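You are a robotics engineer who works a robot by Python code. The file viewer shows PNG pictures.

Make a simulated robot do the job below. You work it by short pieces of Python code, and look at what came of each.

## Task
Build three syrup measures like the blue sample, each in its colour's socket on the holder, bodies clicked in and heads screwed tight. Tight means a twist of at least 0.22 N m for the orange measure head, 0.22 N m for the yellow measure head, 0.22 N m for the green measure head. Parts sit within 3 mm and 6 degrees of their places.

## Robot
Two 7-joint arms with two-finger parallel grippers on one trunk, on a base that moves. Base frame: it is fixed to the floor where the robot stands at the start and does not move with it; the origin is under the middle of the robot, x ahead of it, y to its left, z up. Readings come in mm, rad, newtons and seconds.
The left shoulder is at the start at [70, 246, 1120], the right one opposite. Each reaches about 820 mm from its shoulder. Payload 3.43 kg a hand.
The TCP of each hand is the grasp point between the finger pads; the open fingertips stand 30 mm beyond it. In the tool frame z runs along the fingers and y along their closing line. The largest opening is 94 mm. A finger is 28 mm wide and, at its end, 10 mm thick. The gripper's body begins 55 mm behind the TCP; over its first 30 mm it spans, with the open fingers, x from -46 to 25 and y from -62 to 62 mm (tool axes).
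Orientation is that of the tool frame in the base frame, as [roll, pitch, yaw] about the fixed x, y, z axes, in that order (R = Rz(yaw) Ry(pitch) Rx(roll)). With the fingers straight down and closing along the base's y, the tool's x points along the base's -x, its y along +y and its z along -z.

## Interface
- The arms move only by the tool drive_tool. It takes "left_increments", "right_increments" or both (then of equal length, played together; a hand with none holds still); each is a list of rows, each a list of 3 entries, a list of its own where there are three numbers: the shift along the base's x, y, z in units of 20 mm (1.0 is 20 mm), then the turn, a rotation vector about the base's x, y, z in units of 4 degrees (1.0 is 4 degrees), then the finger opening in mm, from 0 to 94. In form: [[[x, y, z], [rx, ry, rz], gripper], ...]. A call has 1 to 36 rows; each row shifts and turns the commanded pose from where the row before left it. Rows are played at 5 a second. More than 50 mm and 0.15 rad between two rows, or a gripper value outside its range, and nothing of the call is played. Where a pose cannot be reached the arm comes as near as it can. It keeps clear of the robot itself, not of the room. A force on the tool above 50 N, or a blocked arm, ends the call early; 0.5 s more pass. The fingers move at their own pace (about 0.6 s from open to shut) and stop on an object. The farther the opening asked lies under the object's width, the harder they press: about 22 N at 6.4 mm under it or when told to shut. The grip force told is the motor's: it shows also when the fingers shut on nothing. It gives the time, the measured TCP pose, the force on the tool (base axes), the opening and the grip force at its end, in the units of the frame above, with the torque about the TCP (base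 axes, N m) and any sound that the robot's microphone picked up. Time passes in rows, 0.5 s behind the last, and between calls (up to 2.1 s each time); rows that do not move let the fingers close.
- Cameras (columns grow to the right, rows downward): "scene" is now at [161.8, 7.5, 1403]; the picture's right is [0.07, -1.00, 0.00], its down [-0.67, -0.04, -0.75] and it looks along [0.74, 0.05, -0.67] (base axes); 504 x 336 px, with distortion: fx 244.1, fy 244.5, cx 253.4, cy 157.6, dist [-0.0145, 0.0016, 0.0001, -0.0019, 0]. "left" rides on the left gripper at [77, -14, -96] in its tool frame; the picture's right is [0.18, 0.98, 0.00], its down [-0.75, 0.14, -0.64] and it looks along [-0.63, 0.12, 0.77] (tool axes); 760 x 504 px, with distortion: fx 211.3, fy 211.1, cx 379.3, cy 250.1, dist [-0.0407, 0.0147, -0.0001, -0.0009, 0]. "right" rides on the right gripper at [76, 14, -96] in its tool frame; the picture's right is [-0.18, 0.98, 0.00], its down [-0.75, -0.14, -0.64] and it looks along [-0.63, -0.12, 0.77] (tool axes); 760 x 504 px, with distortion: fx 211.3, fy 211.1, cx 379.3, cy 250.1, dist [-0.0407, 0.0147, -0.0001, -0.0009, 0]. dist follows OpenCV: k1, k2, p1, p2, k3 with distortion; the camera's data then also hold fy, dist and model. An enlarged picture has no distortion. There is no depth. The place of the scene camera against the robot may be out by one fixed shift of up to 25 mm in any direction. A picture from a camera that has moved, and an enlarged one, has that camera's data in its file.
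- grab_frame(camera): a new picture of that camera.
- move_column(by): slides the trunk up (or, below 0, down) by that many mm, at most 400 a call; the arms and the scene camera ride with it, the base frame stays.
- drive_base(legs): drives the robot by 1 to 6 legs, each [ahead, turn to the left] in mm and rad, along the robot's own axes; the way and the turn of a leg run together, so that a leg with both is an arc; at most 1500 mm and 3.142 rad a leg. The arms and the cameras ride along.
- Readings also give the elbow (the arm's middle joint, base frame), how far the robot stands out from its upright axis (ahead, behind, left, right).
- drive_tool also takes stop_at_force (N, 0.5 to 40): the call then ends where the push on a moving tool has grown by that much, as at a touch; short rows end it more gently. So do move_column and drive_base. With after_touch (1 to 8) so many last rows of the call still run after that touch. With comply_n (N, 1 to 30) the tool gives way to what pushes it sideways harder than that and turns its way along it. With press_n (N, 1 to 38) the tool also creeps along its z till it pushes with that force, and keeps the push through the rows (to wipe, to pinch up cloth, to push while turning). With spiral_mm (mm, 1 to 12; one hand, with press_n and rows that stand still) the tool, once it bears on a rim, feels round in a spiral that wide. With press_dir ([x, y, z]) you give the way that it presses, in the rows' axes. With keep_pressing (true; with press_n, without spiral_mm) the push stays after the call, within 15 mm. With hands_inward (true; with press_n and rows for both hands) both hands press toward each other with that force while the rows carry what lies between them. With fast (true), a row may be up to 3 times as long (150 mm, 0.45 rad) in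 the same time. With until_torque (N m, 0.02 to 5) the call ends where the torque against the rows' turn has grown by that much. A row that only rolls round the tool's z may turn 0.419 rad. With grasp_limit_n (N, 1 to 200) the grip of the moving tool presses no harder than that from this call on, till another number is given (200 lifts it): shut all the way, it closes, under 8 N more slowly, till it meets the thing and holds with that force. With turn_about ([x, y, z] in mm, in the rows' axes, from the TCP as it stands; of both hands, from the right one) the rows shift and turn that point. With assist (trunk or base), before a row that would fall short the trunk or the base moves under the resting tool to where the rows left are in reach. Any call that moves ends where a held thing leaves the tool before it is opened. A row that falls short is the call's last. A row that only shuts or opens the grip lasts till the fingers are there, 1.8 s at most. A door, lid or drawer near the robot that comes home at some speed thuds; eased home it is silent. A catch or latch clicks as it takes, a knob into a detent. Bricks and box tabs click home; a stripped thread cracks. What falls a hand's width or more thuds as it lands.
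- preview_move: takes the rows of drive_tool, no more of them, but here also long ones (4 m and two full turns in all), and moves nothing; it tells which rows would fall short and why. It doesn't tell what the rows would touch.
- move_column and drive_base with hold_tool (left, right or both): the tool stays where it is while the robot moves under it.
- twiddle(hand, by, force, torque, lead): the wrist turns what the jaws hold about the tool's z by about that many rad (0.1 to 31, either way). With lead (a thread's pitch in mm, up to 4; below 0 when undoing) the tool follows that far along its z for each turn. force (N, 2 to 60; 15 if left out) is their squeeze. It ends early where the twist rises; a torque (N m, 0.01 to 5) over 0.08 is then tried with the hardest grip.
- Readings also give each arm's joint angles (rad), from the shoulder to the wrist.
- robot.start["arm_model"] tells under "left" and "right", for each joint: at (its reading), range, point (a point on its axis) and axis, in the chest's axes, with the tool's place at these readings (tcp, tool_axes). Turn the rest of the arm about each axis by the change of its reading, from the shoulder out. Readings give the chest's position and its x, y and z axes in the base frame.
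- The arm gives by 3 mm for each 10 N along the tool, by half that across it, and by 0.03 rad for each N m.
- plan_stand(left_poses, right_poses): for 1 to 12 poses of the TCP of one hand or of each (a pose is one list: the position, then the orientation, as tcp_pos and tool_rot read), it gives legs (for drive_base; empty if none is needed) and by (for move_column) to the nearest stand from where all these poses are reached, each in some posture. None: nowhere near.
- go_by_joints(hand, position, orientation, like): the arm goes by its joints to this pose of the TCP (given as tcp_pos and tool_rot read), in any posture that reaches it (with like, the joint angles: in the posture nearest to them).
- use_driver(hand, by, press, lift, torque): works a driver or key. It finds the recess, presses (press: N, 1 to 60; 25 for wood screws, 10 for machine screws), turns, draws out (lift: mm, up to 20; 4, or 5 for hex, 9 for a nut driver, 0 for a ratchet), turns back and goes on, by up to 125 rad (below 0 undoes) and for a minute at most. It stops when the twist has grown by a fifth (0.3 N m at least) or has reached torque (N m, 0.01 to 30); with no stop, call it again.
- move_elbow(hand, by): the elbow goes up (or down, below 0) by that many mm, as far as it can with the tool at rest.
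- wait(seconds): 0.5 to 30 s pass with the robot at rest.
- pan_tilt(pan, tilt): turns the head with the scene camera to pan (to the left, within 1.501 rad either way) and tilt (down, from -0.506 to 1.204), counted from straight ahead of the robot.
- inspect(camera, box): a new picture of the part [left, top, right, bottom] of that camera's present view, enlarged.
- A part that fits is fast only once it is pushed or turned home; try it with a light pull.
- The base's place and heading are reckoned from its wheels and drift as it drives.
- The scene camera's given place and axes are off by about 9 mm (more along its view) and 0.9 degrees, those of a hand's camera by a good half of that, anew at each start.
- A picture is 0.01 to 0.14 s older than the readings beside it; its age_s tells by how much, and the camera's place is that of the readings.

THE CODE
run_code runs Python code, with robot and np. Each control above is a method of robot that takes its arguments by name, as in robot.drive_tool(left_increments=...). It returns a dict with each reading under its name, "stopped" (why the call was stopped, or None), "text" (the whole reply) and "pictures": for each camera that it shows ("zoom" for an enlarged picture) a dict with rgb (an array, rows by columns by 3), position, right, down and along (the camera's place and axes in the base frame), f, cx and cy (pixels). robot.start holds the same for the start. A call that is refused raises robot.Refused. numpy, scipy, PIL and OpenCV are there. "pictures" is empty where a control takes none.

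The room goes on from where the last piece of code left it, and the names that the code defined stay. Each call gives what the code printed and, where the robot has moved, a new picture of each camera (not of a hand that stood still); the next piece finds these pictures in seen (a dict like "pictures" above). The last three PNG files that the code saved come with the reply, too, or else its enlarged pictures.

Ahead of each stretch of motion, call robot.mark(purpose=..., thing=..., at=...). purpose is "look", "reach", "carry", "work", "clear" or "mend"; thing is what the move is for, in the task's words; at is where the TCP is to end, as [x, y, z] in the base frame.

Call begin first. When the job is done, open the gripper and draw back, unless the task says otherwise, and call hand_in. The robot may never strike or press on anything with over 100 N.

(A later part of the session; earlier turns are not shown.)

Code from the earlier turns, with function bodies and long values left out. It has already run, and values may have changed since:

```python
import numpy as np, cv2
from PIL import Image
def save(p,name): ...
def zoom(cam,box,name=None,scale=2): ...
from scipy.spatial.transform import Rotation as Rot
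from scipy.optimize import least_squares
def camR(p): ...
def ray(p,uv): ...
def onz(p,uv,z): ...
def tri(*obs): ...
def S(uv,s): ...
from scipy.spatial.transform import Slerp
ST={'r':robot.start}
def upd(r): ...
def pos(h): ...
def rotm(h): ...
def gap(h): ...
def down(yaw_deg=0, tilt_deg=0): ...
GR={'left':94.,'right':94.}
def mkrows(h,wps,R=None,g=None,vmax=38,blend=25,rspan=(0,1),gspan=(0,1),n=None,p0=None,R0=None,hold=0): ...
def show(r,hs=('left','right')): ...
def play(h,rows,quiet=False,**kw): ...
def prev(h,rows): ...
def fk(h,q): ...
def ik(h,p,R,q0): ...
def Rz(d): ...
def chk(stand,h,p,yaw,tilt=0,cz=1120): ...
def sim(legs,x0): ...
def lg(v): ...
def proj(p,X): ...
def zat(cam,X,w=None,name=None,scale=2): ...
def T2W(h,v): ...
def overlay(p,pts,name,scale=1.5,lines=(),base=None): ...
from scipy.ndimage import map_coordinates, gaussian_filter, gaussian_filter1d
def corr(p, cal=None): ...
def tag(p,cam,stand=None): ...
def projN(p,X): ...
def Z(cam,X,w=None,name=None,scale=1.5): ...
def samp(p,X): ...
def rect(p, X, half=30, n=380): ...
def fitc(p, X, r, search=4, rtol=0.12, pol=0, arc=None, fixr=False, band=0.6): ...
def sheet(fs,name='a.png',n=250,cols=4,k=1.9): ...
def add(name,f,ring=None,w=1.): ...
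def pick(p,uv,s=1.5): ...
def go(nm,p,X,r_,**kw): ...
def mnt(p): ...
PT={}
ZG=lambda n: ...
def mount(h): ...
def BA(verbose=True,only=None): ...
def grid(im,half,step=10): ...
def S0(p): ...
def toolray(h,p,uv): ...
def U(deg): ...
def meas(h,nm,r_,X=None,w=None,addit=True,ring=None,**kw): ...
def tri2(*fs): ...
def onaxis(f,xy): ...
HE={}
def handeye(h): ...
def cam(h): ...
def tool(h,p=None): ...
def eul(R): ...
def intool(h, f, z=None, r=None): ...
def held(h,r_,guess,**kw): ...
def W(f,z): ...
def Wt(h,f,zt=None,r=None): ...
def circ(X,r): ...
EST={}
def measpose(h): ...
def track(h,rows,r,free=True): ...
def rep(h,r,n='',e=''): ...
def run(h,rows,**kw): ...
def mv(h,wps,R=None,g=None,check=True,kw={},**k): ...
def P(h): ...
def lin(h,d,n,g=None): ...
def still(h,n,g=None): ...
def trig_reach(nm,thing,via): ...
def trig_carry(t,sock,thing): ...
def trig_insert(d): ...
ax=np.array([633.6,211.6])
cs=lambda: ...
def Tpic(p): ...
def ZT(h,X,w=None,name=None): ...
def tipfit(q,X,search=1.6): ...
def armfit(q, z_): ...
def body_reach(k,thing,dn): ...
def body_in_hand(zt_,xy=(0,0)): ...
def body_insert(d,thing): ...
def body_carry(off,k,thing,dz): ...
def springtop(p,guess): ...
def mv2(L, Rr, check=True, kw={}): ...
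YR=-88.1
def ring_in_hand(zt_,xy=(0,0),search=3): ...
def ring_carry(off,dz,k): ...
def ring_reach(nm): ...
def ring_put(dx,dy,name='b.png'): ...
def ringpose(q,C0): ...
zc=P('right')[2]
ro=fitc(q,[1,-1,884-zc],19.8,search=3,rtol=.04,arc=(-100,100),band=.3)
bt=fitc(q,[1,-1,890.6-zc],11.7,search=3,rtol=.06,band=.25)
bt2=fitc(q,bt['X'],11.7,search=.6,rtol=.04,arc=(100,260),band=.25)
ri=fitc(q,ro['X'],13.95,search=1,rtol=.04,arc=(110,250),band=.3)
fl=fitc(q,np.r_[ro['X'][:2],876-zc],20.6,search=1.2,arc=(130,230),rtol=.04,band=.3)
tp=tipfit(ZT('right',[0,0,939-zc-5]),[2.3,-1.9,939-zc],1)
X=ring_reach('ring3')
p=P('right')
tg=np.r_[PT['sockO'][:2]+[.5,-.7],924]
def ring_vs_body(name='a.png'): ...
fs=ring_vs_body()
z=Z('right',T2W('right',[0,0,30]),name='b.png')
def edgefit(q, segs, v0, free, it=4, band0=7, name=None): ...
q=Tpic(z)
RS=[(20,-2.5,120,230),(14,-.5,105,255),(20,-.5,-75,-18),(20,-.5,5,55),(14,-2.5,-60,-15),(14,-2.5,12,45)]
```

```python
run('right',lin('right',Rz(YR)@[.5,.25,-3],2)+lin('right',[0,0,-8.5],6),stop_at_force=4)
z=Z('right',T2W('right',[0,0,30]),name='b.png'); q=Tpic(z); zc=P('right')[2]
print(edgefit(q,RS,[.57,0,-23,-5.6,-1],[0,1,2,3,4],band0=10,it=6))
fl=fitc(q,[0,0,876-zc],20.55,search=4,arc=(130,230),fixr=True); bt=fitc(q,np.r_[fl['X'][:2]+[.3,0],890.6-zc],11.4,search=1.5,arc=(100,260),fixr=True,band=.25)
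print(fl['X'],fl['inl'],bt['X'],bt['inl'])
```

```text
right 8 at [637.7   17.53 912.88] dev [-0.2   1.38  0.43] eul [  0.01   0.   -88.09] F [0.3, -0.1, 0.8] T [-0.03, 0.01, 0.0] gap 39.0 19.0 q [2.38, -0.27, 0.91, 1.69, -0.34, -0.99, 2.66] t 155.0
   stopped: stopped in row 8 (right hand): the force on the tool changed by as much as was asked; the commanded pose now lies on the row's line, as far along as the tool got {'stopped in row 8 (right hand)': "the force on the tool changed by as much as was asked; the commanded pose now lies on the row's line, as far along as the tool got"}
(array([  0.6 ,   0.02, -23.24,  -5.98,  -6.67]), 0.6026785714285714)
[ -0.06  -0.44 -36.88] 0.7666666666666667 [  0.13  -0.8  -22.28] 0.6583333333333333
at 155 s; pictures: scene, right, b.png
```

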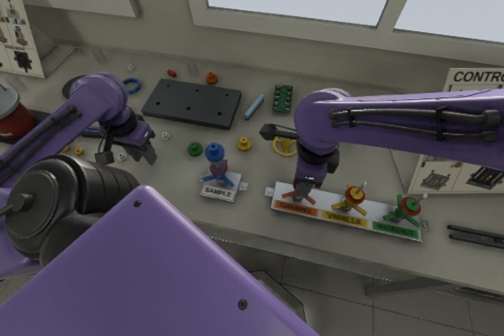

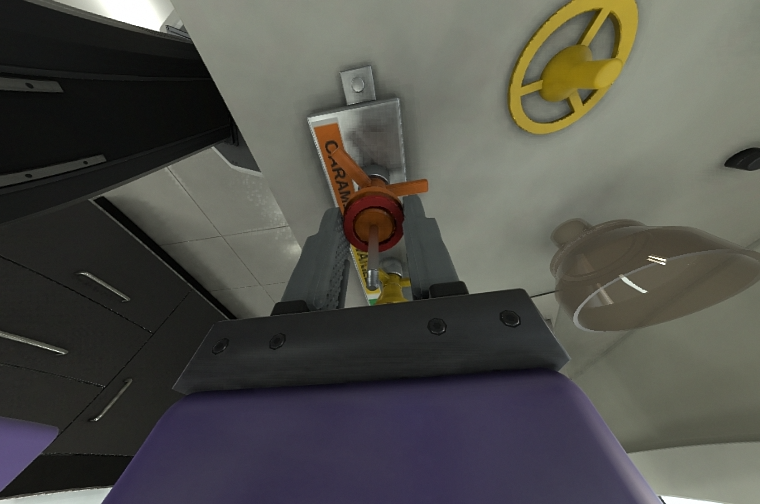

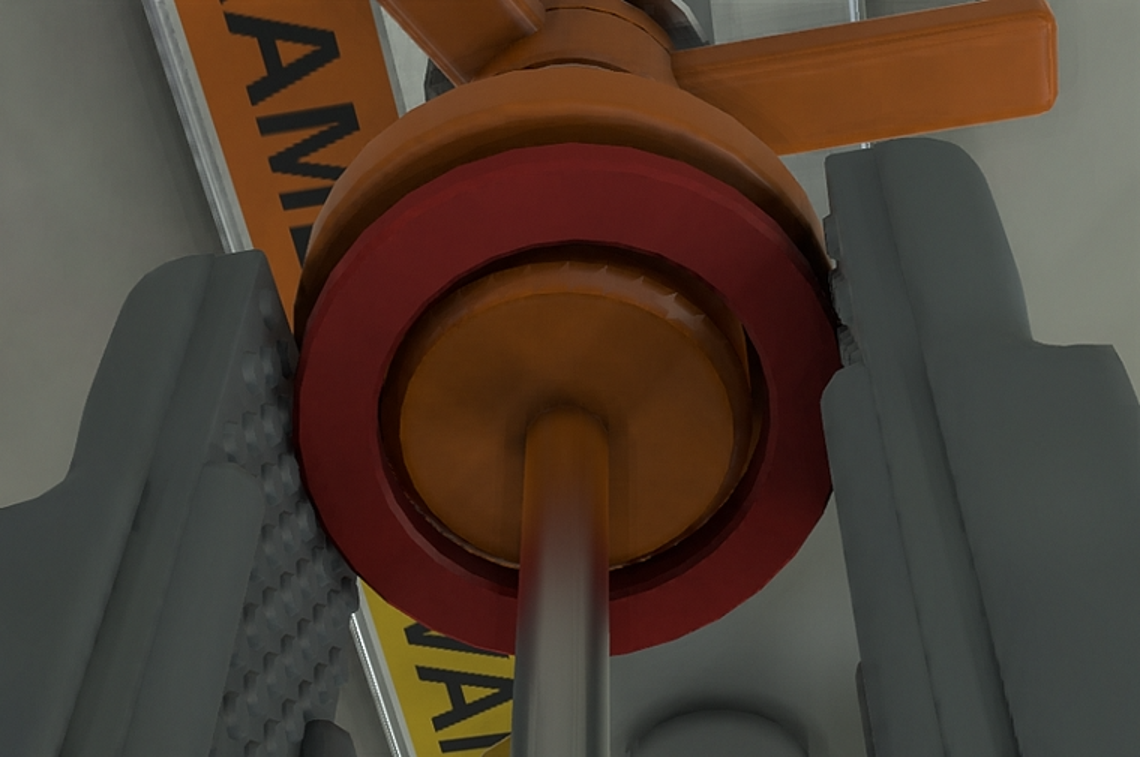

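```python
run('right',lin('right',Rz(YR)@[.8,-.6,0],1)+lin('right',[0,0,-1.5],2),stop_at_force=4)
z=Z('right',T2W('right',[0,0,30]),w=150)
robot.mark(purpose='clear',thing='red seal ring',at=(P('right')+[0,0,70]).tolist())
run('right',still('right',2,58))
z2=Z('right',T2W('right',[0,0,30]),w=150)
Image.fromarray(np.hstack([z['rgb'][:500,80:680],z2['rgb'][:500,80:680]])).save('b.png')
```

```text
right 3 at [637.7   16.51 911.44] dev [ 1.43 -0.51  0.15] eul [  0.02   0.   -88.11] F [-0.3, -1.3, 1.8] T [-0.04, 0.0, -0.03] gap 39.0 19.3 q [2.38, -0.27, 0.9, 1.69, -0.34, -0.99, 2.66] t 155.8
right 2 at [637.81  16.53 911.12] dev [ 0.29  0.04 -0.81] eul [  0.01  -0.01 -88.12] F [-0.6, 0.0, 0.1] T [-0.01, 0.01, 0.0] gap 58.0 0.0 q [2.38, -0.27, 0.9, 1.69, -0.34, -0.99, 2.66] t 156.6
   stopped: None {'right_mean force': [-0.14, -0.32, 0.36]}
at 157 s; pictures: scene, right, b.png
```

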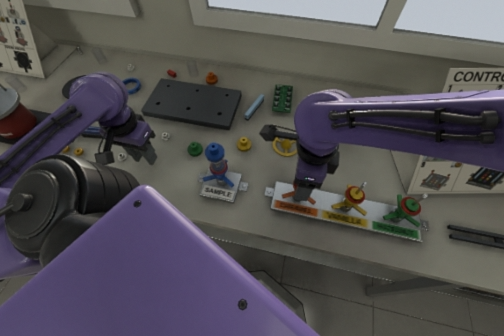

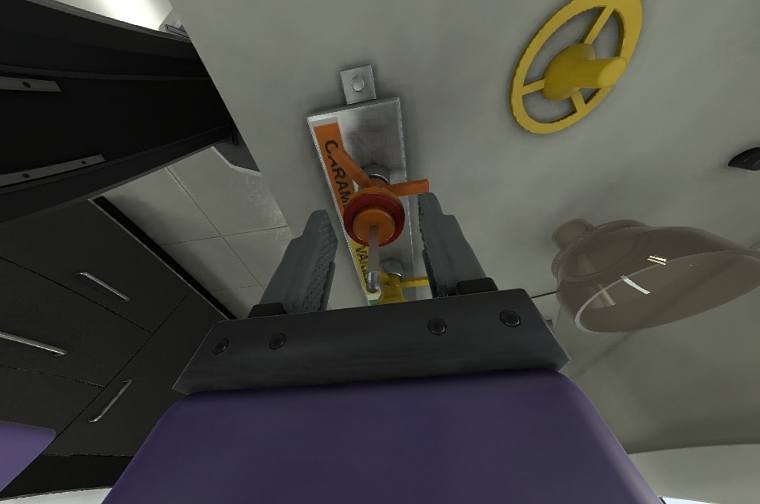

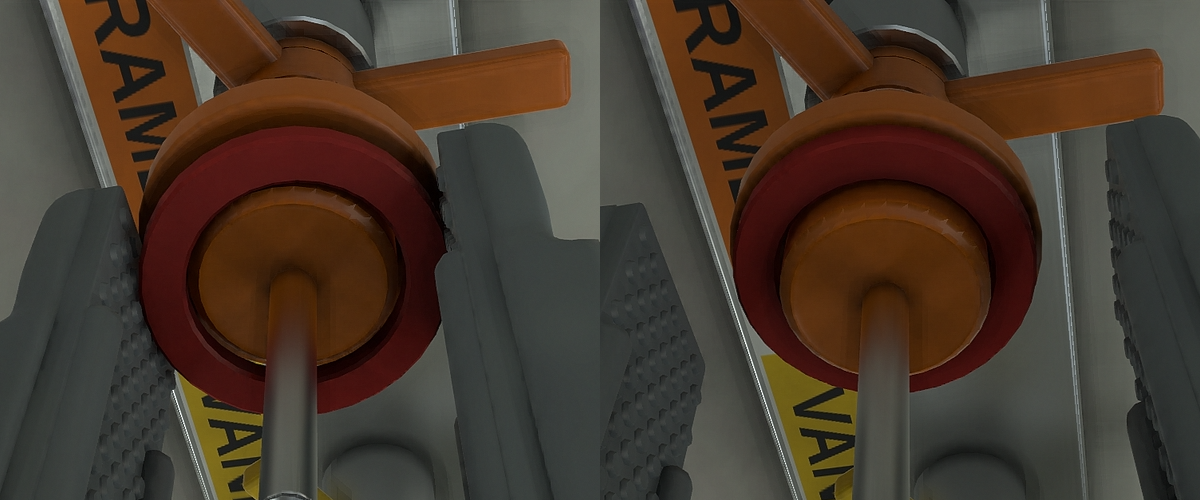

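```python
def holdpose(k,yaw,back=0,tau=70):
    R=down(yaw,tau); c=np.r_[PT['sock'+k][:2],878.5]
    return c-R@np.array([3,0,21+back]),R
gp,gR=holdpose('G',30,85); print(gp)
p=P('right')
rows=mkrows('right',[p+[0,0,85],[535,-120,1005],[535,-250,960],gp],gR,60,p0=p,R0=EST['right'][1],blend=45,rspan=(.15,.95)); print(len(rows)); prev('right',rows)
hp,hR=holdpose('G',30)
prev('right',rows+mkrows('right',[hp],hR,p0=gp,R0=gR)[:3])
q,e=ik('right',Rz(24.3)@(gp-[262,72,1120]),Rz(24.3)@gR,np.array(ST['r']['right_joint angles'])); print(q,e,Rz(-24.3)@fk('right',q)[2][3]+[262,72,1120])
Bs=(257,342,-45)
for n,p_,y,t in [('spr3',(1020,905,830),39,35),('tubeL',(995,795,865),33,0),('tubeL',(995,795,865),33,15),('disc3',(986,678,833),23,0),('tube3',(790,965,865),90,0),('tube3',(790,965,1010),90,0),('sockY',(640,-98,975),-60,0),('sockY',(640,-98,1040),-60,0),('sockO',(638,17,930),-70,35),('headO',(995,370,832),0,0)]: print(n,chk(Bs,'left',p_,y,t))
```

```text
[ 556.57 -262.36  917.57]
30
right hand would fall short: row 16, 17, 18, 19, 20, 21, 22, 23, 24, 25, 26, 28 (row 16: joint 4 at its end (1 is at the shoulder); short by 22.0 mm and 0.14 rad; another posture of the arm reaches the last pose; with assist the robot looks for a place from which the rows are in reach)
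right hand would fall short: row 16, 17, 18, 19, 20, 21, 22, 23, 24, 25, 26, 28 (row 16: joint 4 at its end (1 is at the shoulder); short by 22.0 mm and 0.14 rad; another posture of the arm reaches the last pose; with assist the robot looks for a place from which the rows are in reach)
[ 2.82  1.26 -0.29  2.41 -1.97  0.33 -0.05] 0.003436326730618622 [ 158.01 -456.42 1188.07]
spr3 d 695 err 0.0 q [2.26, 1.3, -0.94, 0.76, 0.58, -0.46, -0.12]
tubeL d 610 err 0.0 q [2.27, 1.24, -0.8, 0.6, 0.54, -1.41, 0.37]
tubeL d 610 err 0.0 q [2.43, 0.99, -1.11, 1.08, 0.65, -0.83, 0.01]
disc3 d 548 err 0.0 q [2.26, 0.88, -0.87, 1.15, 0.63, -1.04, 0.1]
tube3 d 587 err 0.0 q [2.65, 1.33, -1.9, 0.88, 1.3, -1.41, 0.64]
tube3 d 587 err 0.0 q [2.92, 1.1, -2.17, 0.86, 1.26, -1.69, 0.8]
sockY d 587 err 0.0 q [2.16, -0.35, 0.43, 0.9, 0.24, -1.47, 0.75]
sockY d 587 err 0.0 q [2.23, -0.35, 0.44, 0.81, 0.35, -1.66, 0.8]
sockO d 476 err 0.0 q [2.66, -0.2, 0.41, 2.08, 0.32, 0.08, -0.36]
headO d 523 err 0.0 q [2.07, 0.31, -0.55, 1.3, 0.72, -0.97, 0.18]
at 157 s; pictures: scene
```

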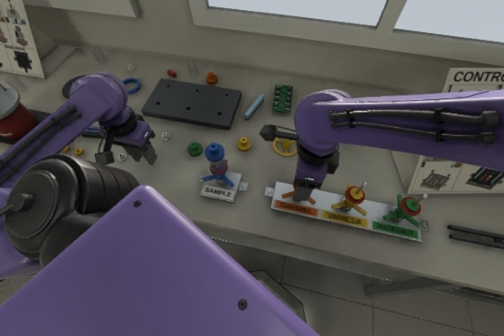

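```python
def keyrows(h,keys,g=None,vmax=38,gspan=0,smooth=2.5,p0=None,R0=None,n=None):
    # keys: list of (position, orientation); a flowing path through them
    p0=EST[h][0] if p0 is None else p0; R0=EST[h][1] if R0 is None else R0
    Ps=np.array([p0]+[k[0] for k in keys],float); Rs=Rot.from_matrix([R0]+[k[1] for k in keys])
    dt=[max(np.linalg.norm(Ps[i+1]-Ps[i])/vmax,(Rs[i+1]*Rs[i].inv()).magnitude()/.135,.3) for i in range(len(keys))]
    T=np.r_[0,np.cumsum(dt)]; sl=Slerp(T,Rs); K=20
    tt=np.clip(np.arange(-int(smooth*K),int((T[-1]+smooth)*K)+2)/K,0,T[-1]); w=np.ones(int(smooth*K)); w/=w.sum()
    Pq=np.stack([np.convolve(np.interp(tt,T,Ps[:,k]),w,'valid') for k in range(3)],1)
    Q=sl(tt).as_quat()
    for i in range(1,len(Q)):
        if Q[i]@Q[i-1]<0: Q[i]*=-1
    Q=np.stack([np.convolve(Q[:,k],w,'valid') for k in range(4)],1)
    n=n or int(np.ceil((len(Pq)-1)/K)); ii=np.round(np.linspace(0,len(Pq)-1,n+1)).astype(int); Pq=Pq[ii]; Rq=Rot.from_quat(Q[ii])
    g1=GR[h] if g is None else g
    return [[((Pq[i+1]-Pq[i])/20).tolist(),(np.degrees((Rq[i+1]*Rq[i].inv()).as_rotvec())/4).tolist(),float(g1 if (i+1)/n>=gspan else GR[h])] for i in range(n)]
def km(h,keys,g=None,kw={},**k):
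    rows=keyrows(h,keys,g,**k); t=robot.preview_move(**{h+'_increments':rows})['text']
    if not t.startswith('every'): print(t); raise RuntimeError('not in reach')
    r=run(h,rows,**kw); print('   elbow',r[h+'_elbow']); return r
keysR=[(p+[0,0,90],down(YR)),([585,-180,1000],down(-35,5)),([565,-300,985],down(20,35)),(gp,gR)]
rows=keyrows('right',keysR,60); print(len(rows)); prev('right',rows)
```

```text
25
every row is in reach
at 157 s; pictures: scene
```

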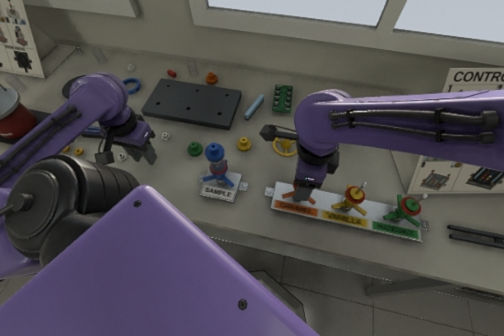

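```python
def box(x,y,z,st=7):
    ax_=[np.linspace(a,b,max(2,int((b-a)/st)+1)) for a,b in(x,y,z)]; G=np.stack(np.meshgrid(*ax_,indexing='ij'),-1).reshape(-1,3)
    on=np.zeros(len(G),bool)
    for k,(a,b) in enumerate((x,y,z)): on|=(G[:,k]==a)|(G[:,k]==b)
    return G[on]
def handpts(h,g):
    o,Rc=HE[h]; g=g/2
    Pn=[box((-14,14),(g,g+10),(5,30)),box((-14,14),(-g-10,-g),(5,30)),box((-14,14),(g,g+15),(-55,5)),box((-14,14),(-g-15,-g),(-55,5)),box((-46,25),(-48,48),(-85,-55),10),box((-50,40),(-52,52),(-135,-85),14),box((-50,50),(-50,50),(-230,-135),20)]
    Pn.append(o+box((-23,23),(-23,23),(-27,3),11)@Rc.T); return np.vstack(Pn)
OB={'sample':(633.6,211.6,46,850),'sample2':(633.6,211.6,23,964),'funnel':(856,-82,70,895),'grinder':(678,880,75,985),'tube1':(998,432,19,853),'tubeL':(995,795,19,853),'tube3':(790,965,19,853),'lid':(865,795,55,830),'headO':(995,370,23,828),'headG':(710,317,23,828),'headY':(759,189,23,828),'wheel':(765,55,38,840)}
for k in 'OYG':
    x,y=PT['sock'+k][:2]; OB['trig'+k]=(x,y,45,847); OB['flange'+k]=(x,y,21,891); OB['rod'+k]=(x,y,3,940)
SHEETS={'panel':(np.array([713.,-249,799]),np.array([815.,-675,799]),np.array([845.,-200,1075])),'gsheet':(np.array([878.,957,799]),np.array([873.,1390,799]),np.array([1003.,958,1075]))}
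def clear(h,rows,skip=(),top=4):
    p,R=EST[h]; best={}; g=GR[h]
    for i,row in enumerate(rows):
        for sub in range(3):
            p=p+np.array(row[0])*20/3; R=Rot.from_rotvec(np.radians(np.array(row[1])*4/3)).as_matrix()@R
            H=p+handpts(h,max(g,row[2]))@R.T; ds={}
            for n,(x,y,r_,zt) in OB.items():
                if n in skip: continue
                a=np.hypot(H[:,0]-x,H[:,1]-y)-r_; b=H[:,2]-zt; ds[n]=np.where((a<0)&(b<0),np.maximum(a,b),np.hypot(np.maximum(a,0),np.maximum(b,0))).min()
            for n,(a,b,c) in SHEETS.items():
                u=b-a;v=c-a; st_=np.clip(np.linalg.lstsq(np.c_[u,v],(H-a).T,rcond=None)[0].T,0,1); ds[n]=np.linalg.norm(H-a-st_@np.array([u,v]),axis=1).min()
            ds['table']=np.hypot(np.maximum(H[:,2]-799,0),np.maximum(520-H[:,0],0)).min()
            oh='left' if h=='right' else 'right'
            if np.linalg.norm(p-EST[oh][0])<450:
                from scipy.spatial import cKDTree
                ds['other']=cKDTree(EST[oh][0]+handpts(oh,GR[oh])@EST[oh][1].T).query(H)[0].min()
            for n,d in ds.items():
                if d<best.get(n,(1e9,))[0]: best[n]=(round(float(d),1),i)
        g=row[2]
    out=sorted(best.items(),key=lambda t:t[1][0])[:top]; print('clearance',out); return out[0][1][0]
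c=clear('right',rows,top=6)
assert c>5
robot.mark(purpose='clear',thing='red seal ring',at=gp.tolist())
r=run('right',rows); print(r['right_elbow'])
robot.mark(purpose='reach',thing='spring',at=[634,414,840])
r=upd(robot.move_elbow(hand='left',by=300)); show(r,('left',)); print(r['left_elbow'])
```

```text
clearance [('flangeO', (8.8, 0)), ('rodO', (26.8, 0)), ('rodY', (31.0, 8)), ('trigO', (36.5, 0)), ('rodG', (46.8, 13)), ('flangeG', (57.9, 24))]
right 25 at [ 555.47 -263.2   917.68] dev [-2.74 -2.08  0.26] eul [ -0.04 -69.91  30.11] F [0.3, 0.0, -0.4] T [0.02, 0.01, 0.01] gap 60.1 0.1 q [2.35, 1.86, 0.33, 2.41, -1.16, -0.35, -0.79] t 162.1
[78.0, -426.5, 1049.7]
left p [632.3 414.7 869.2] e [0.15, -0.06, -0.09] F [-0.2, -0.6, 0.4] T [0.0, 0.01, 0.0] gap 29.6 0.0 q [0.39, 2.51, 1.94, 2.49, -1.1, -0.71, 0.62]
t 164.5 stopped None {}
[440.0, 472.2, 1328.2]
at 165 s; pictures: scene, right
```

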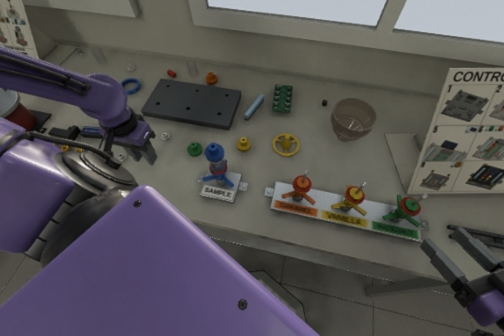

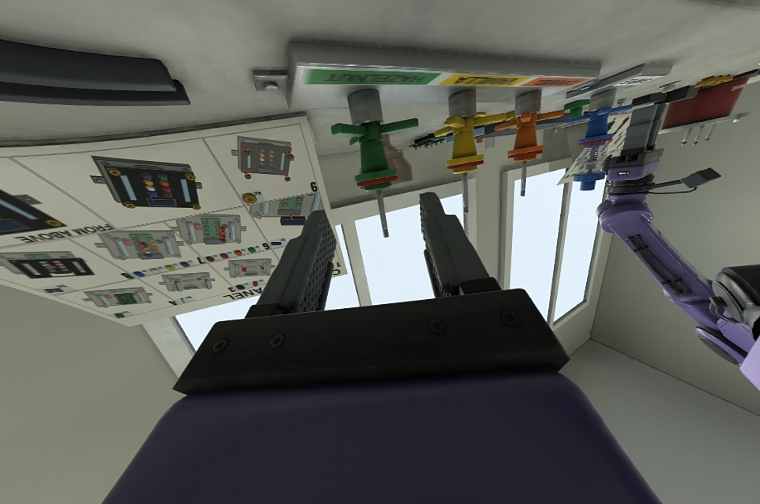

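```python
EST['left']=measpose('left')
p=P('left'); tg=np.r_[PT['sockG'][:2],995]
keysL=[([634,414.5,840],down(0)),([640,413,880],down(0)),([740,370,940],down(-5)),([790,200,990],down(-20)),(tg+[15,50,8],down(-45)),(tg,down(-45))]
rows=keyrows('left',keysL); print(len(rows)); prev('left',rows)
side=[]
for k,xy in [('G',PT['sockG'][:2]),('Y',PT['sockY'][:2]),('O',PT['sockO'][:2]),('S',ax)]:
    side.append(Z('right',np.r_[xy,878],w=190 if k=='G' else 150 if k=='Y' else 127))
def sideview(p,xy,z0=800,z1=975,half=48,res=4.):
    # upright view in the plane through the axis that faces the camera
    d=np.array(xy)-p['position'][:2]; d/=np.linalg.norm(d); rgt=np.array([d[1],-d[0],0])
    uu,zz=np.meshgrid(np.arange(-half,half,1/res),np.arange(z1,z0,-1/res))
    im=np.nan_to_num(samp(p,np.r_[xy,0]+uu[...,None]*rgt+zz[...,None]*[0,0,1])); im=np.clip(im*1.5,0,255).astype(np.uint8).copy()
    for z_ in range(int(np.ceil(z0/10)*10),int(z1),10):
        k=int((z1-z_)*res); cv2.line(im,(0,k),(12,k),(255,0,255),1); cv2.line(im,(im.shape[1]-12,k),(im.shape[1],k),(255,0,255),1); cv2.putText(im,str(z_),(13,k+4),0,.35,(255,0,255),1)
    k=int(half*res)
    for y in range(0,im.shape[0],8): im[y:y+2,k]=(0,255,255)
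    return im
Image.fromarray(np.hstack([sideview(p_,xy,half=36) for p_,xy in zip(side,[PT['sockG'][:2],PT['sockY'][:2],PT['sockO'][:2],ax])])).save('a.png')
```

```text
25
every row is in reach
at 165 s; pictures: scene, a.png
```

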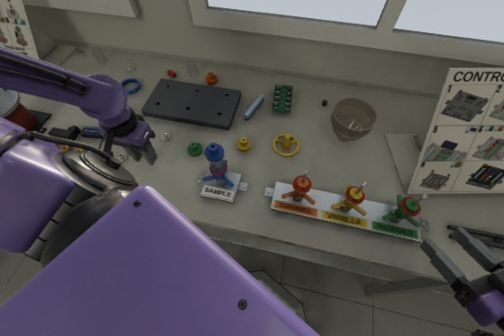

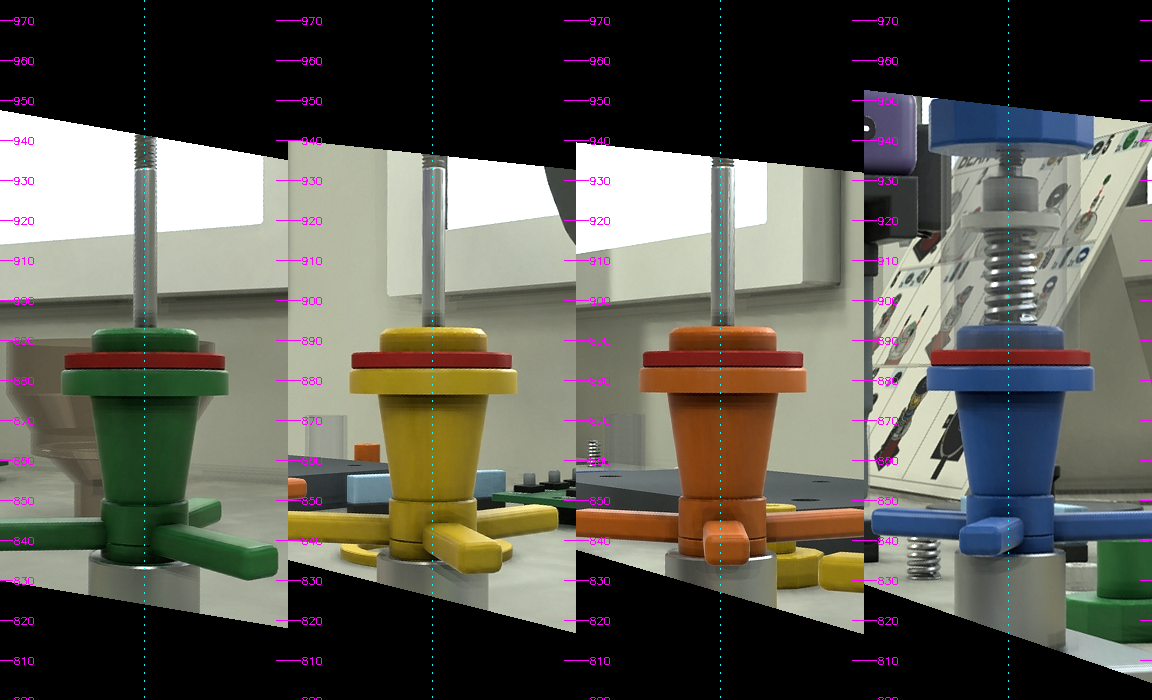

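```python
def spring_in_hand(zt_,xy=(0,0),search=4,Tp=None):
    q=ZT('left',[xy[0],xy[1],zt_-8])
    a=fitc(q,[xy[0],xy[1],zt_],4.45,search=search,rtol=.08,band=.25,pol=1)
    b=fitc(q,a['X'],6.1,search=.6,rtol=.08,band=.25)
    c=fitc(q,np.r_[a['X'][:2],zt_-23.5],6.4,search=2,fixr=True,arc=(125,235),band=.3)
    print('spring in',a['X'],round(a['r'],2),round(a['inl'],2),'out',b['X'],round(b['r'],2),round(b['inl'],2),'foot',c['X'],round(c['inl'],2)); return [('in',a),('out',b),('foot',c)]
fs=spring_in_hand(822.7-P('left')[2]); sheet(fs,n=250,k=2)
```

```text
spring in [  2.94  -3.93 -45.84] 4.04 0.47 out [  3.04  -3.76 -45.84] 5.61 0.6 foot [  1.76  -2.5  -69.34] 0.65
at 165 s; pictures: a.png
```

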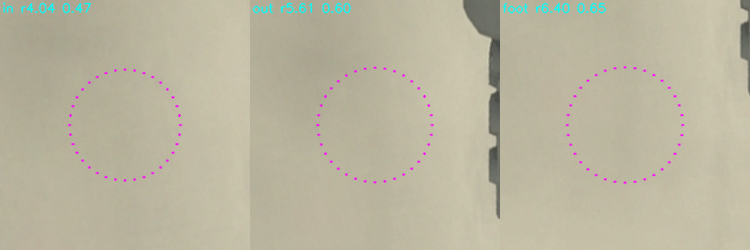

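```python
p_=cam('left'); Image.fromarray(p_['rgb']).save('a.png')
z=Z('scene',[640,430,810],name='b.png',scale=2)
print(r['text'])
```

```text
clock: 164.5
left_tcp_pos: [632.3, 414.7, 869.2]
left_tool_rot: [3.139, 0.001, 3.14]
left_ft_force: [-0.2, -0.6, 0.4]
left_torque: [0.0, 0.01, 0.0]
left_finger_gap: 29.6
left_finger_force: 0.0
left_joint angles: [0.391, 2.513, 1.941, 2.489, -1.101, -0.714, 0.621]
left_elbow: [440.0, 472.2, 1328.2]
right_tcp_pos: [555.6, -263.9, 917.7]
right_tool_rot: [-3.139, 1.215, -2.613]
right_ft_force: [-0.8, -1.2, 0.3]
right_torque: [0.01, 0.01, 0.02]
right_finger_gap: 60.1
right_finger_force: 0.0
right_joint angles: [2.337, 1.845, 0.339, 2.409, -1.147, -0.333, -0.81]
right_elbow: [78.3, -427.3, 1053.7]
trunk travel left (down, up): [-701.0, 139.0]
robot x, y, heading: [258.0, 70.6, -0.423]
stands out: [458.0, 272.0, 524.0, 604.0]
chest position: [262.7, 70.1, 1121.0]
chest axes: [[0.9112, -0.412, -0.0005], [0.412, 0.9112, 0.0002], [0.0003, -0.0004, 1.0]]
head pan, tilt: [0.679, 1.021]
at 165 s; pictures: a.png, b.png
```

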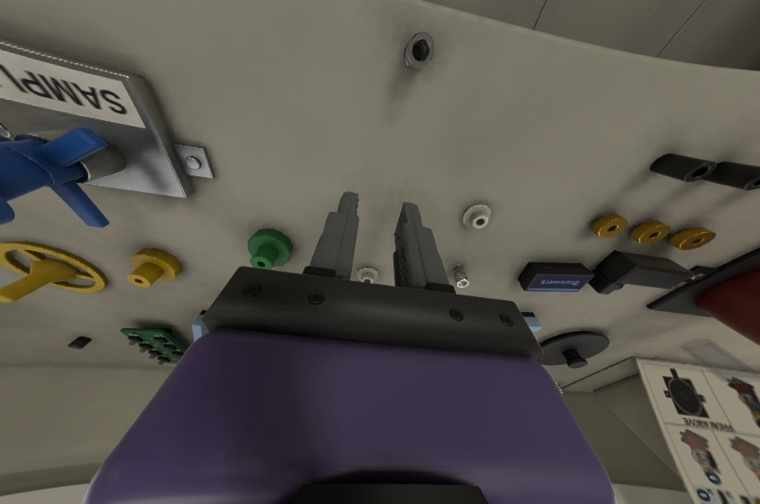

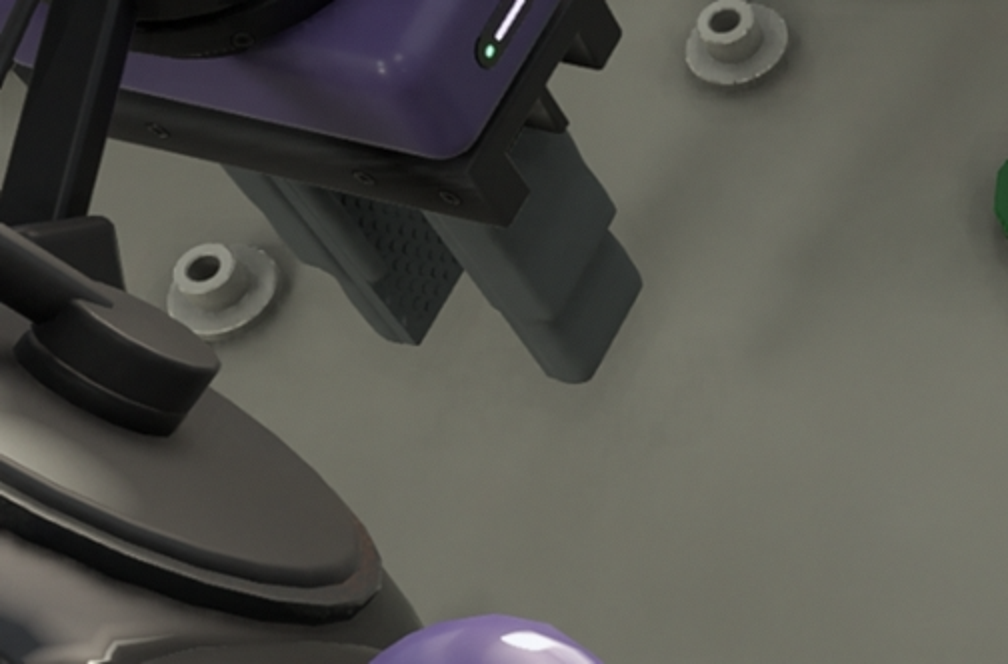

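```python
X=onz(p_,(421,50),822.7); print(X)
z=Z('left',X,name='b.png')
f=fitc(z,X,4.45,search=3,rtol=.08,band=.25); f2=fitc(z,f['X'],6.1,search=1,rtol=.08,band=.25); print(f['X'],f['r'],f['inl'],f2['X'],f2['r'],f2['inl'])
SP1=f2['X'].copy()
fs=[meas('left',n,r_,pol=1,search=3,addit=False) for n,r_ in(('disc2',3.5),('headG',3.3),('headY',3.3))]
print(PT['disc2'],PT['headG'],PT['headY'])
print('edge',onz(p_,(500,25),799),onz(p_,(640,57),799))
for cz in(1120,1200,1255):
    print(cz,chk((262,72,-24.3),'left',(SP1[0],SP1[1],838),0,0,cz))
```

```text
[542.21 418.93 822.7 ]
[542.35 418.79 822.7 ] 4.083379410909869 1.0 [542.06 418.91 822.7 ] 6.389090602996489 0.7166666666666667
disc2 [637.8  505.92 809.71] r 3.63 inl 1.00
headG [709.15 317.52 826.75] r 3.30 inl 1.00
headY [757.83 189.61 826.75] r 3.13 inl 0.85
[637.72 506.57 809.71] [709.76 317.25 826.75] [758.7  188.57 826.75]
edge [521.75 462.14 799.  ] [519.55 550.64 799.  ]
1120 d 190 err 48.0 q [1.5, -0.06, -1.16, 2.46, 2.38, -1.69, -1.51]
1200 d 190 err 9.5 q [1.92, 0.35, -0.8, 2.46, -1.27, 0.9, 0.43]
1255 d 190 err 0.0 q [2.51, 1.01, -0.94, 2.36, -0.33, 0.41, -0.72]
at 165 s; pictures: b.png
```

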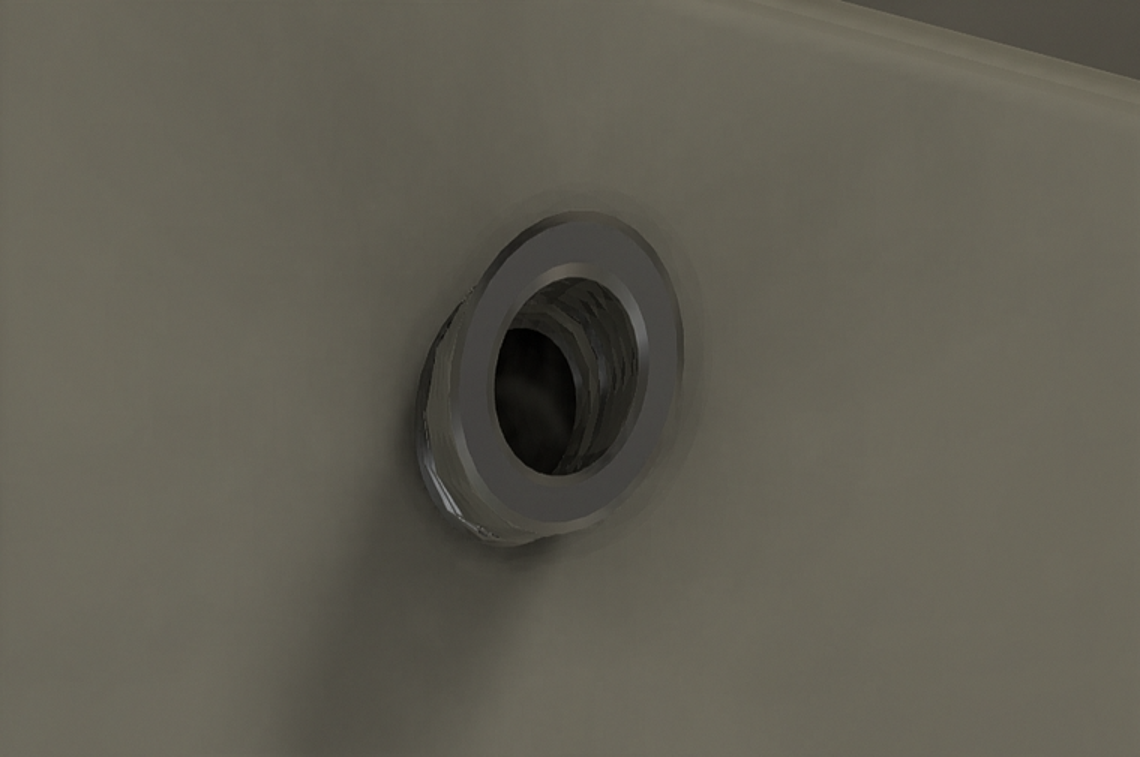

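```python
SP1=np.array([542.2,418.8,799.])
Rg=down(0,-25); gp1=SP1+[0,0,7.2]-Rg@np.array([-4,0,30]); print(gp1)
for keys in ([(gp1+[0,0,38],Rg)],[(gp1+[0,0,38],Rg),(gp1,Rg)],
             [(gp1+[0,0,38],Rg),(gp1,Rg),(gp1+[0,0,40],Rg),([700,400,940],Rg),([770,200,1000],Rg),([650,-98,1000],Rg)]):
    rows=keyrows('left',keys,40,vmax=25); print(len(rows)); prev('left',rows[:36])
clear('left',keyrows('left',[(gp1+[0,0,38],Rg)],40))
```

```text
[551.25 418.8  835.08]
6
every row is in reach
8
every row is in reach
38
every row is in reach
clearance [('table', (39.3, 2)), ('headG', (71.5, 0)), ('sample', (122.2, 0)), ('sample2', (127.2, 0))]
at 165 s; pictures: scene
```

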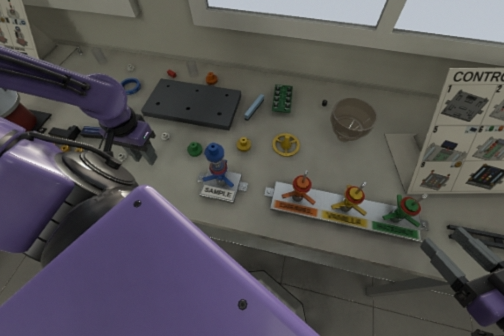

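```python
robot.mark(purpose='reach',thing='spring',at=gp1.tolist())
r=km('left',[(gp1+[0,0,36],Rg)],40,n=10)
def Vpic(p):
    # picture with its camera in a frame that has the world's axes and its origin at the TCP
    pt,R=tool(p['cam'],p); q=dict(corr(p)); q['position']=q['position']-pt; return q
def spring_fit(X,search=4,name='a.png'):
    z=Z('left',X-[0,0,6]); a=fitc(z,X,4.1,search=search,rtol=.08,band=.25); b=fitc(z,a['X'],6.1,search=.6,rtol=.08,band=.25)
    print('spring in',a['X'],round(a['r'],2),round(a['inl'],2),'out',b['X'],round(b['r'],2),round(b['inl'],2)); sheet([('in',a),('out',b)],name,n=250,k=2.2); return a,b
a,b=spring_fit(np.r_[SP1[:2],822.7]); print(tool('left')[0])
```

```text
left 10 at [551.   419.33 871.35] dev [-0.62  1.32  0.68] eul [-0.05 24.96 -0.03] F [0.5, -0.3, -1.1] T [0.03, 0.02, 0.01] gap 40.6 0.1 q [0.39, 2.47, 1.9, 2.46, -0.8, -1.17, 0.62] t 166.8
   elbow [445.4, 479.5, 1320.6]
spring in [540.09 419.49 822.7 ] 4.1 0.99 out [540.14 419.54 822.7 ] 6.23 0.96
[550.26 419.63 872.42]
at 167 s; pictures: scene, left, a.png
```

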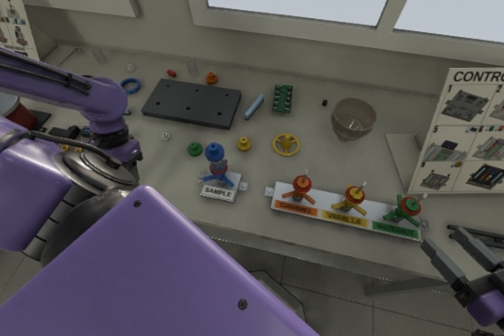

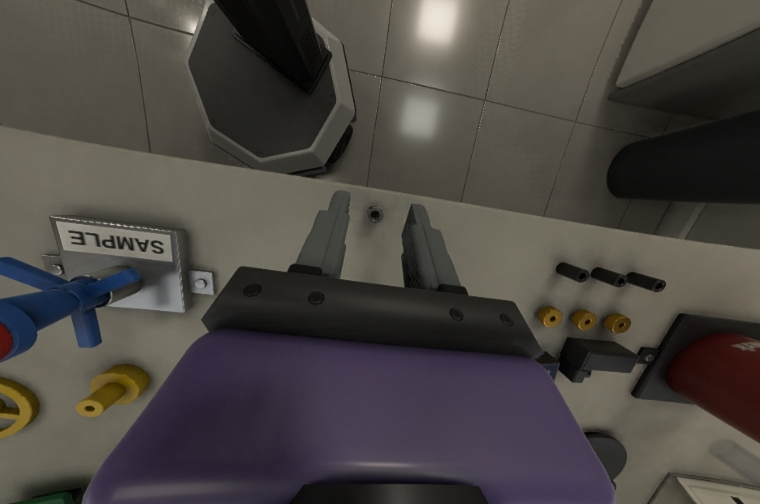

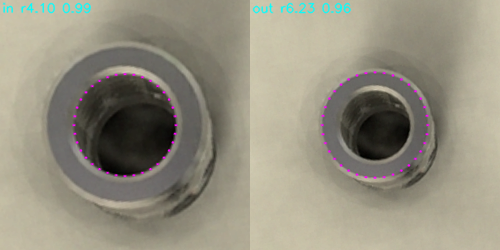

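```python
FLOOR=cam('left'); FLOORz=tag(zoom('left',[170,0,430,173]),'left'); FLOORz2=tag(zoom('left',[480,20,760,240]),'left')
d=np.r_[a['X'][:2]+[9.05,0]-tool('left')[0][:2],-36.3]
run('left',mkrows('left',[P('left')+d],p0=P('left'),R0=EST['left'][1],n=6)+still('left',3,6))
pt,R=tool('left'); X=np.r_[pt[:2]-[9.05,0],822.7]
z=Z('left',X,name='b.png')
b=fitc(z,X,4.1,search=2.5,rtol=.05,band=.25); print(b['X'],b['inl'],pt)
SPT=R.T@(b['X']-pt); print('spring top in tool',SPT)
robot.mark(purpose='carry',thing='spring',at=[649,-98,927])
p=P('left')
r=km('left',[(p+[0,0,45],Rg),([660,410,925],Rg),([770,300,975],Rg)],vmax=22)
```

```text
left 9 at [549.44 418.69 835.07] dev [-1.09 -1.25  0.06] eul [-0.08 24.96 -0.07] F [0.3, -0.5, -0.3] T [-0.01, 0.0, -0.01] gap 12.3 21.4 q [0.34, 2.34, 1.85, 2.43, -0.94, -1.08, 0.67] t 169.5
   stopped: None {'left_mean force': [0.01, -0.17, 0.16]}
[540.79 417.66 822.7 ] 0.725 [548.28 417.87 834.11]
spring top in tool [ 1.98 -0.22 13.51]
left 18 at [769.86 300.74 974.72] dev [-0.36  1.86 -0.7 ] eul [ 0.02 25.05  0.11] F [0.5, 0.0, -0.8] T [-0.01, -0.03, -0.04] gap 12.3 22.3 q [0.7, 1.47, 2.56, 1.84, -0.14, -2.7, 2.0] t 173.5
   elbow [587.9, 509.0, 1100.9]
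at 174 s; pictures: scene, left, b.png
```

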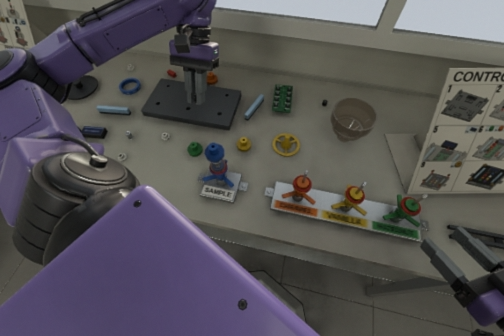

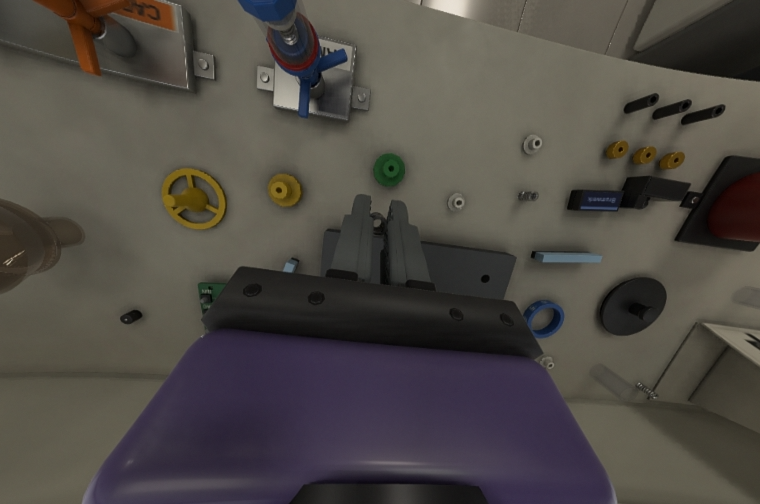

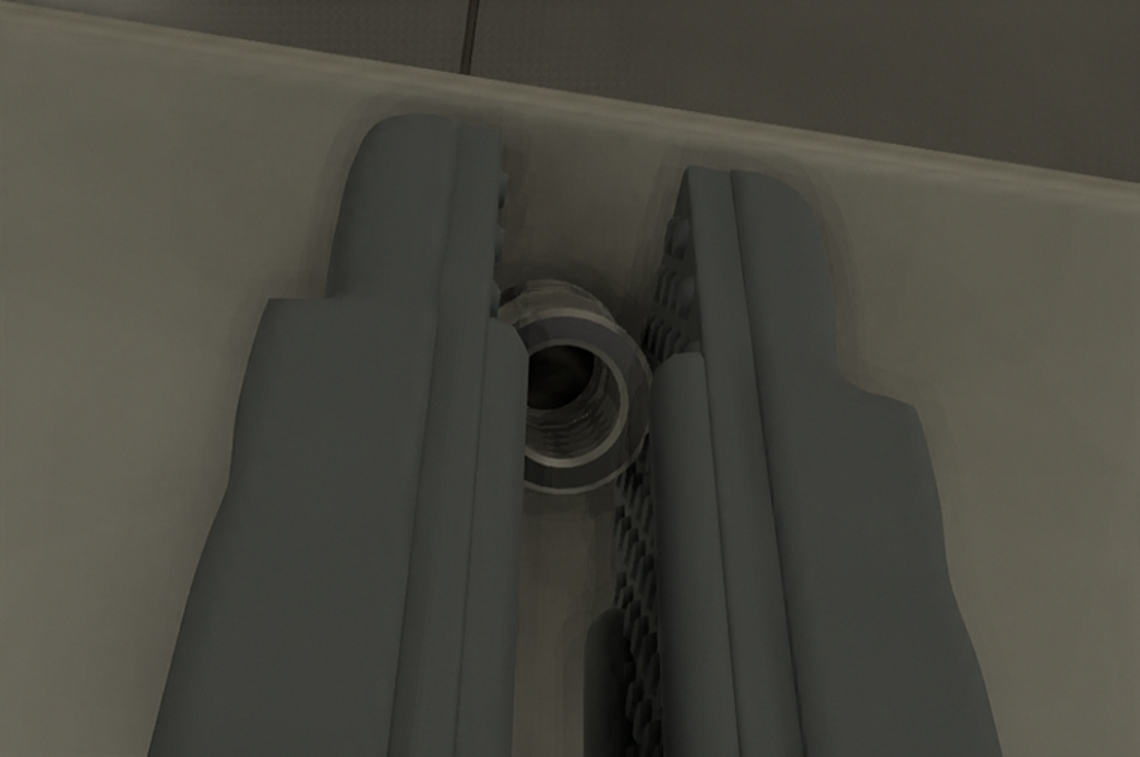

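```python
def chest():
    r=ST['r']; return np.array(r['chest position']),np.array(r['chest axes']).T
def ikW(h,p,R,q0):
    c,Rc=chest(); return ik(h,Rc.T@(np.array(p)-c),Rc.T@R,np.array(q0))
def fkW(h,q):
    c,Rc=chest(); p,R,pts=fk(h,q); return Rc@p+c,Rc@R,[Rc@a+c for a in pts]
q0=np.array(ST['r']['left_joint angles'])
for tgt in ([770,300,985],[770,150,1010],[700,0,1010]):
    q1,e=ikW('left',tgt,Rg,[2.6,.5,.4,1.7,-.3,-1.8,1.3]); print(tgt,q1,round(e,2))
    for t in np.linspace(0,1,6):
        p_,R_,pts=fkW('left',q0+(q1-q0)*t); print('   ',p_.round(0),'elbow',pts[3].round(0),'tilt change',np.degrees(Rot.from_matrix(R_@Rg.T).magnitude()).round(0))
```

```text
[770, 300, 985] [ 2.92  0.77 -0.18  1.84 -0.1  -1.7   0.94] 0.0
    [770. 300. 974.] elbow [ 590.  507. 1102.] tilt change 0.0
    [742. 221. 952.] elbow [ 625.  478. 1093.] tilt change 17.0
    [716. 168. 945.] elbow [ 657.  445. 1120.] tilt change 27.0
    [710. 161. 941.] elbow [ 668.  420. 1178.] tilt change 28.0
    [735. 205. 949.] elbow [ 644.  412. 1250.] tilt change 19.0
    [770. 300. 985.] elbow [ 580.  423. 1313.] tilt change 0.0
[770, 150, 1010] [ 2.6   0.72  0.37  1.77 -0.02 -1.76  1.33] 0.0
    [770. 300. 974.] elbow [ 590.  507. 1102.] tilt change 0.0
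    [749. 217. 963.] elbow [ 625.  477. 1089.] tilt change 15.0
    [726. 149. 969.] elbow [ 660.  441. 1109.] tilt change 23.0
    [712. 111. 976.] elbow [ 679.  407. 1158.] tilt change 24.0
    [725. 110. 984.] elbow [ 672.  384. 1227.] tilt change 16.0
    [ 770.  150. 1010.] elbow [ 630.  376. 1298.] tilt change 0.0
[700, 0, 1010] [ 2.44  0.41  0.64  1.75  0.09 -1.55  1.49] 0.0
    [770. 300. 974.] elbow [ 590.  507. 1102.] tilt change 0.0
    [742. 187. 972.] elbow [ 635.  466. 1080.] tilt change 18.0
    [702.  91. 993.] elbow [ 679.  411. 1098.] tilt change 28.0
    [ 662.   27. 1007.] elbow [ 703.  356. 1154.] tilt change 29.0
    [ 653.   -4. 1005.] elbow [ 693.  309. 1233.] tilt change 20.0
    [ 700.   -0. 1010.] elbow [ 645.  277. 1314.] tilt change 0.0
at 174 s; pictures: none, as the robot has not moved
```

```python
for init in ([2.3,1.45,.9,1.84,-.14,-2.6,2.],[2.3,1.3,.9,1.84,-.14,-2.4,1.8],[2.4,1.15,.7,1.84,-.14,-2.2,1.6]):
    tgt=[790,300,1020]
    q1,e=ikW('left',tgt,Rg,init); print(tgt,q1,round(e,2))
    for t in np.linspace(0,1,5):
        p_,R_,pts=fkW('left',q0+(q1-q0)*t); print('   ',p_.round(0),'elbow',pts[3].round(0),'tilt change',np.degrees(Rot.from_matrix(R_@Rg.T).magnitude()).round(0))
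```

```text
[790, 300, 1020] [ 2.33  1.41  0.94  1.74 -0.04 -2.63  1.89] 0.0
    [770. 300. 974.] elbow [ 590.  507. 1102.] tilt change 0.0
    [775. 289. 981.] elbow [ 599.  501. 1109.] tilt change 2.0
    [780. 285. 992.] elbow [ 605.  496. 1122.] tilt change 3.0
    [ 785.  288. 1005.] elbow [ 606.  495. 1139.] tilt change 2.0
    [ 790.  300. 1020.] elbow [ 601.  497. 1156.] tilt change 0.0
[790, 300, 1020] [ 2.4   1.4   0.86  1.74 -0.06 -2.6   1.86] 0.0
    [770. 300. 974.] elbow [ 590.  507. 1102.] tilt change 0.0
    [775. 288. 981.] elbow [ 600.  500. 1110.] tilt change 2.0
    [780. 282. 991.] elbow [ 606.  495. 1124.] tilt change 3.0
    [ 785.  286. 1005.] elbow [ 607.  494. 1141.] tilt change 2.0
    [ 790.  300. 1020.] elbow [ 600.  497. 1160.] tilt change 0.0
[790, 300, 1020] [ 2.62  1.36  0.6   1.74 -0.1  -2.49  1.75] 0.0
    [770. 300. 974.] elbow [ 590.  507. 1102.] tilt change 0.0
    [773. 281. 978.] elbow [ 603.  498. 1110.] tilt change 3.0
    [778. 272. 989.] elbow [ 612.  491. 1128.] tilt change 5.0
    [ 785.  278. 1003.] elbow [ 611.  490. 1152.] tilt change 4.0
    [ 790.  300. 1020.] elbow [ 598.  495. 1176.] tilt change 0.0
at 174 s; pictures: none, as the robot has not moved
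```

```python
def rpy(R): return Rot.from_matrix(R).as_euler('xyz').tolist()
tgt=[788,285,1010]; q1,e=ikW('left',tgt,Rg,[2.55,1.05,.55,1.8,-.14,-2.1,1.5]); print(q1,fkW('left',q1)[2][3])
r=upd(robot.go_by_joints(hand='left',position=tgt,orientation=rpy(Rg),like=q1.tolist())); show(r,('left',)); print(r['left_elbow'])
EST['left']=measpose('left')
pt,R=tool('left'); X=pt+R@SPT; z=Z('left',X,name='b.png'); b=fitc(z,X,4.1,search=2.5,rtol=.05,band=.25); print(R.T@(b['X']-pt),b['inl'],SPT)
```

```text
[ 2.72  1.25  0.4   1.76 -0.17 -2.27  1.57] [ 599.84  485.53 1203.32]
left p [ 788.2  284.7 1010.4] e [-0.09, 25.21, -0.38] F [0.9, -0.4, 0.4] T [0.0, -0.02, -0.01] gap 12.3 21.8 q [2.76, 1.2, 0.33, 1.75, -0.17, -2.21, 1.5]
t 177.3 stopped None {}
[598.4, 482.1, 1218.8]
[ 2.1  -0.23 13.57] 0.6583333333333333 [ 1.98 -0.22 13.51]
at 177 s; pictures: scene, left, b.png
```

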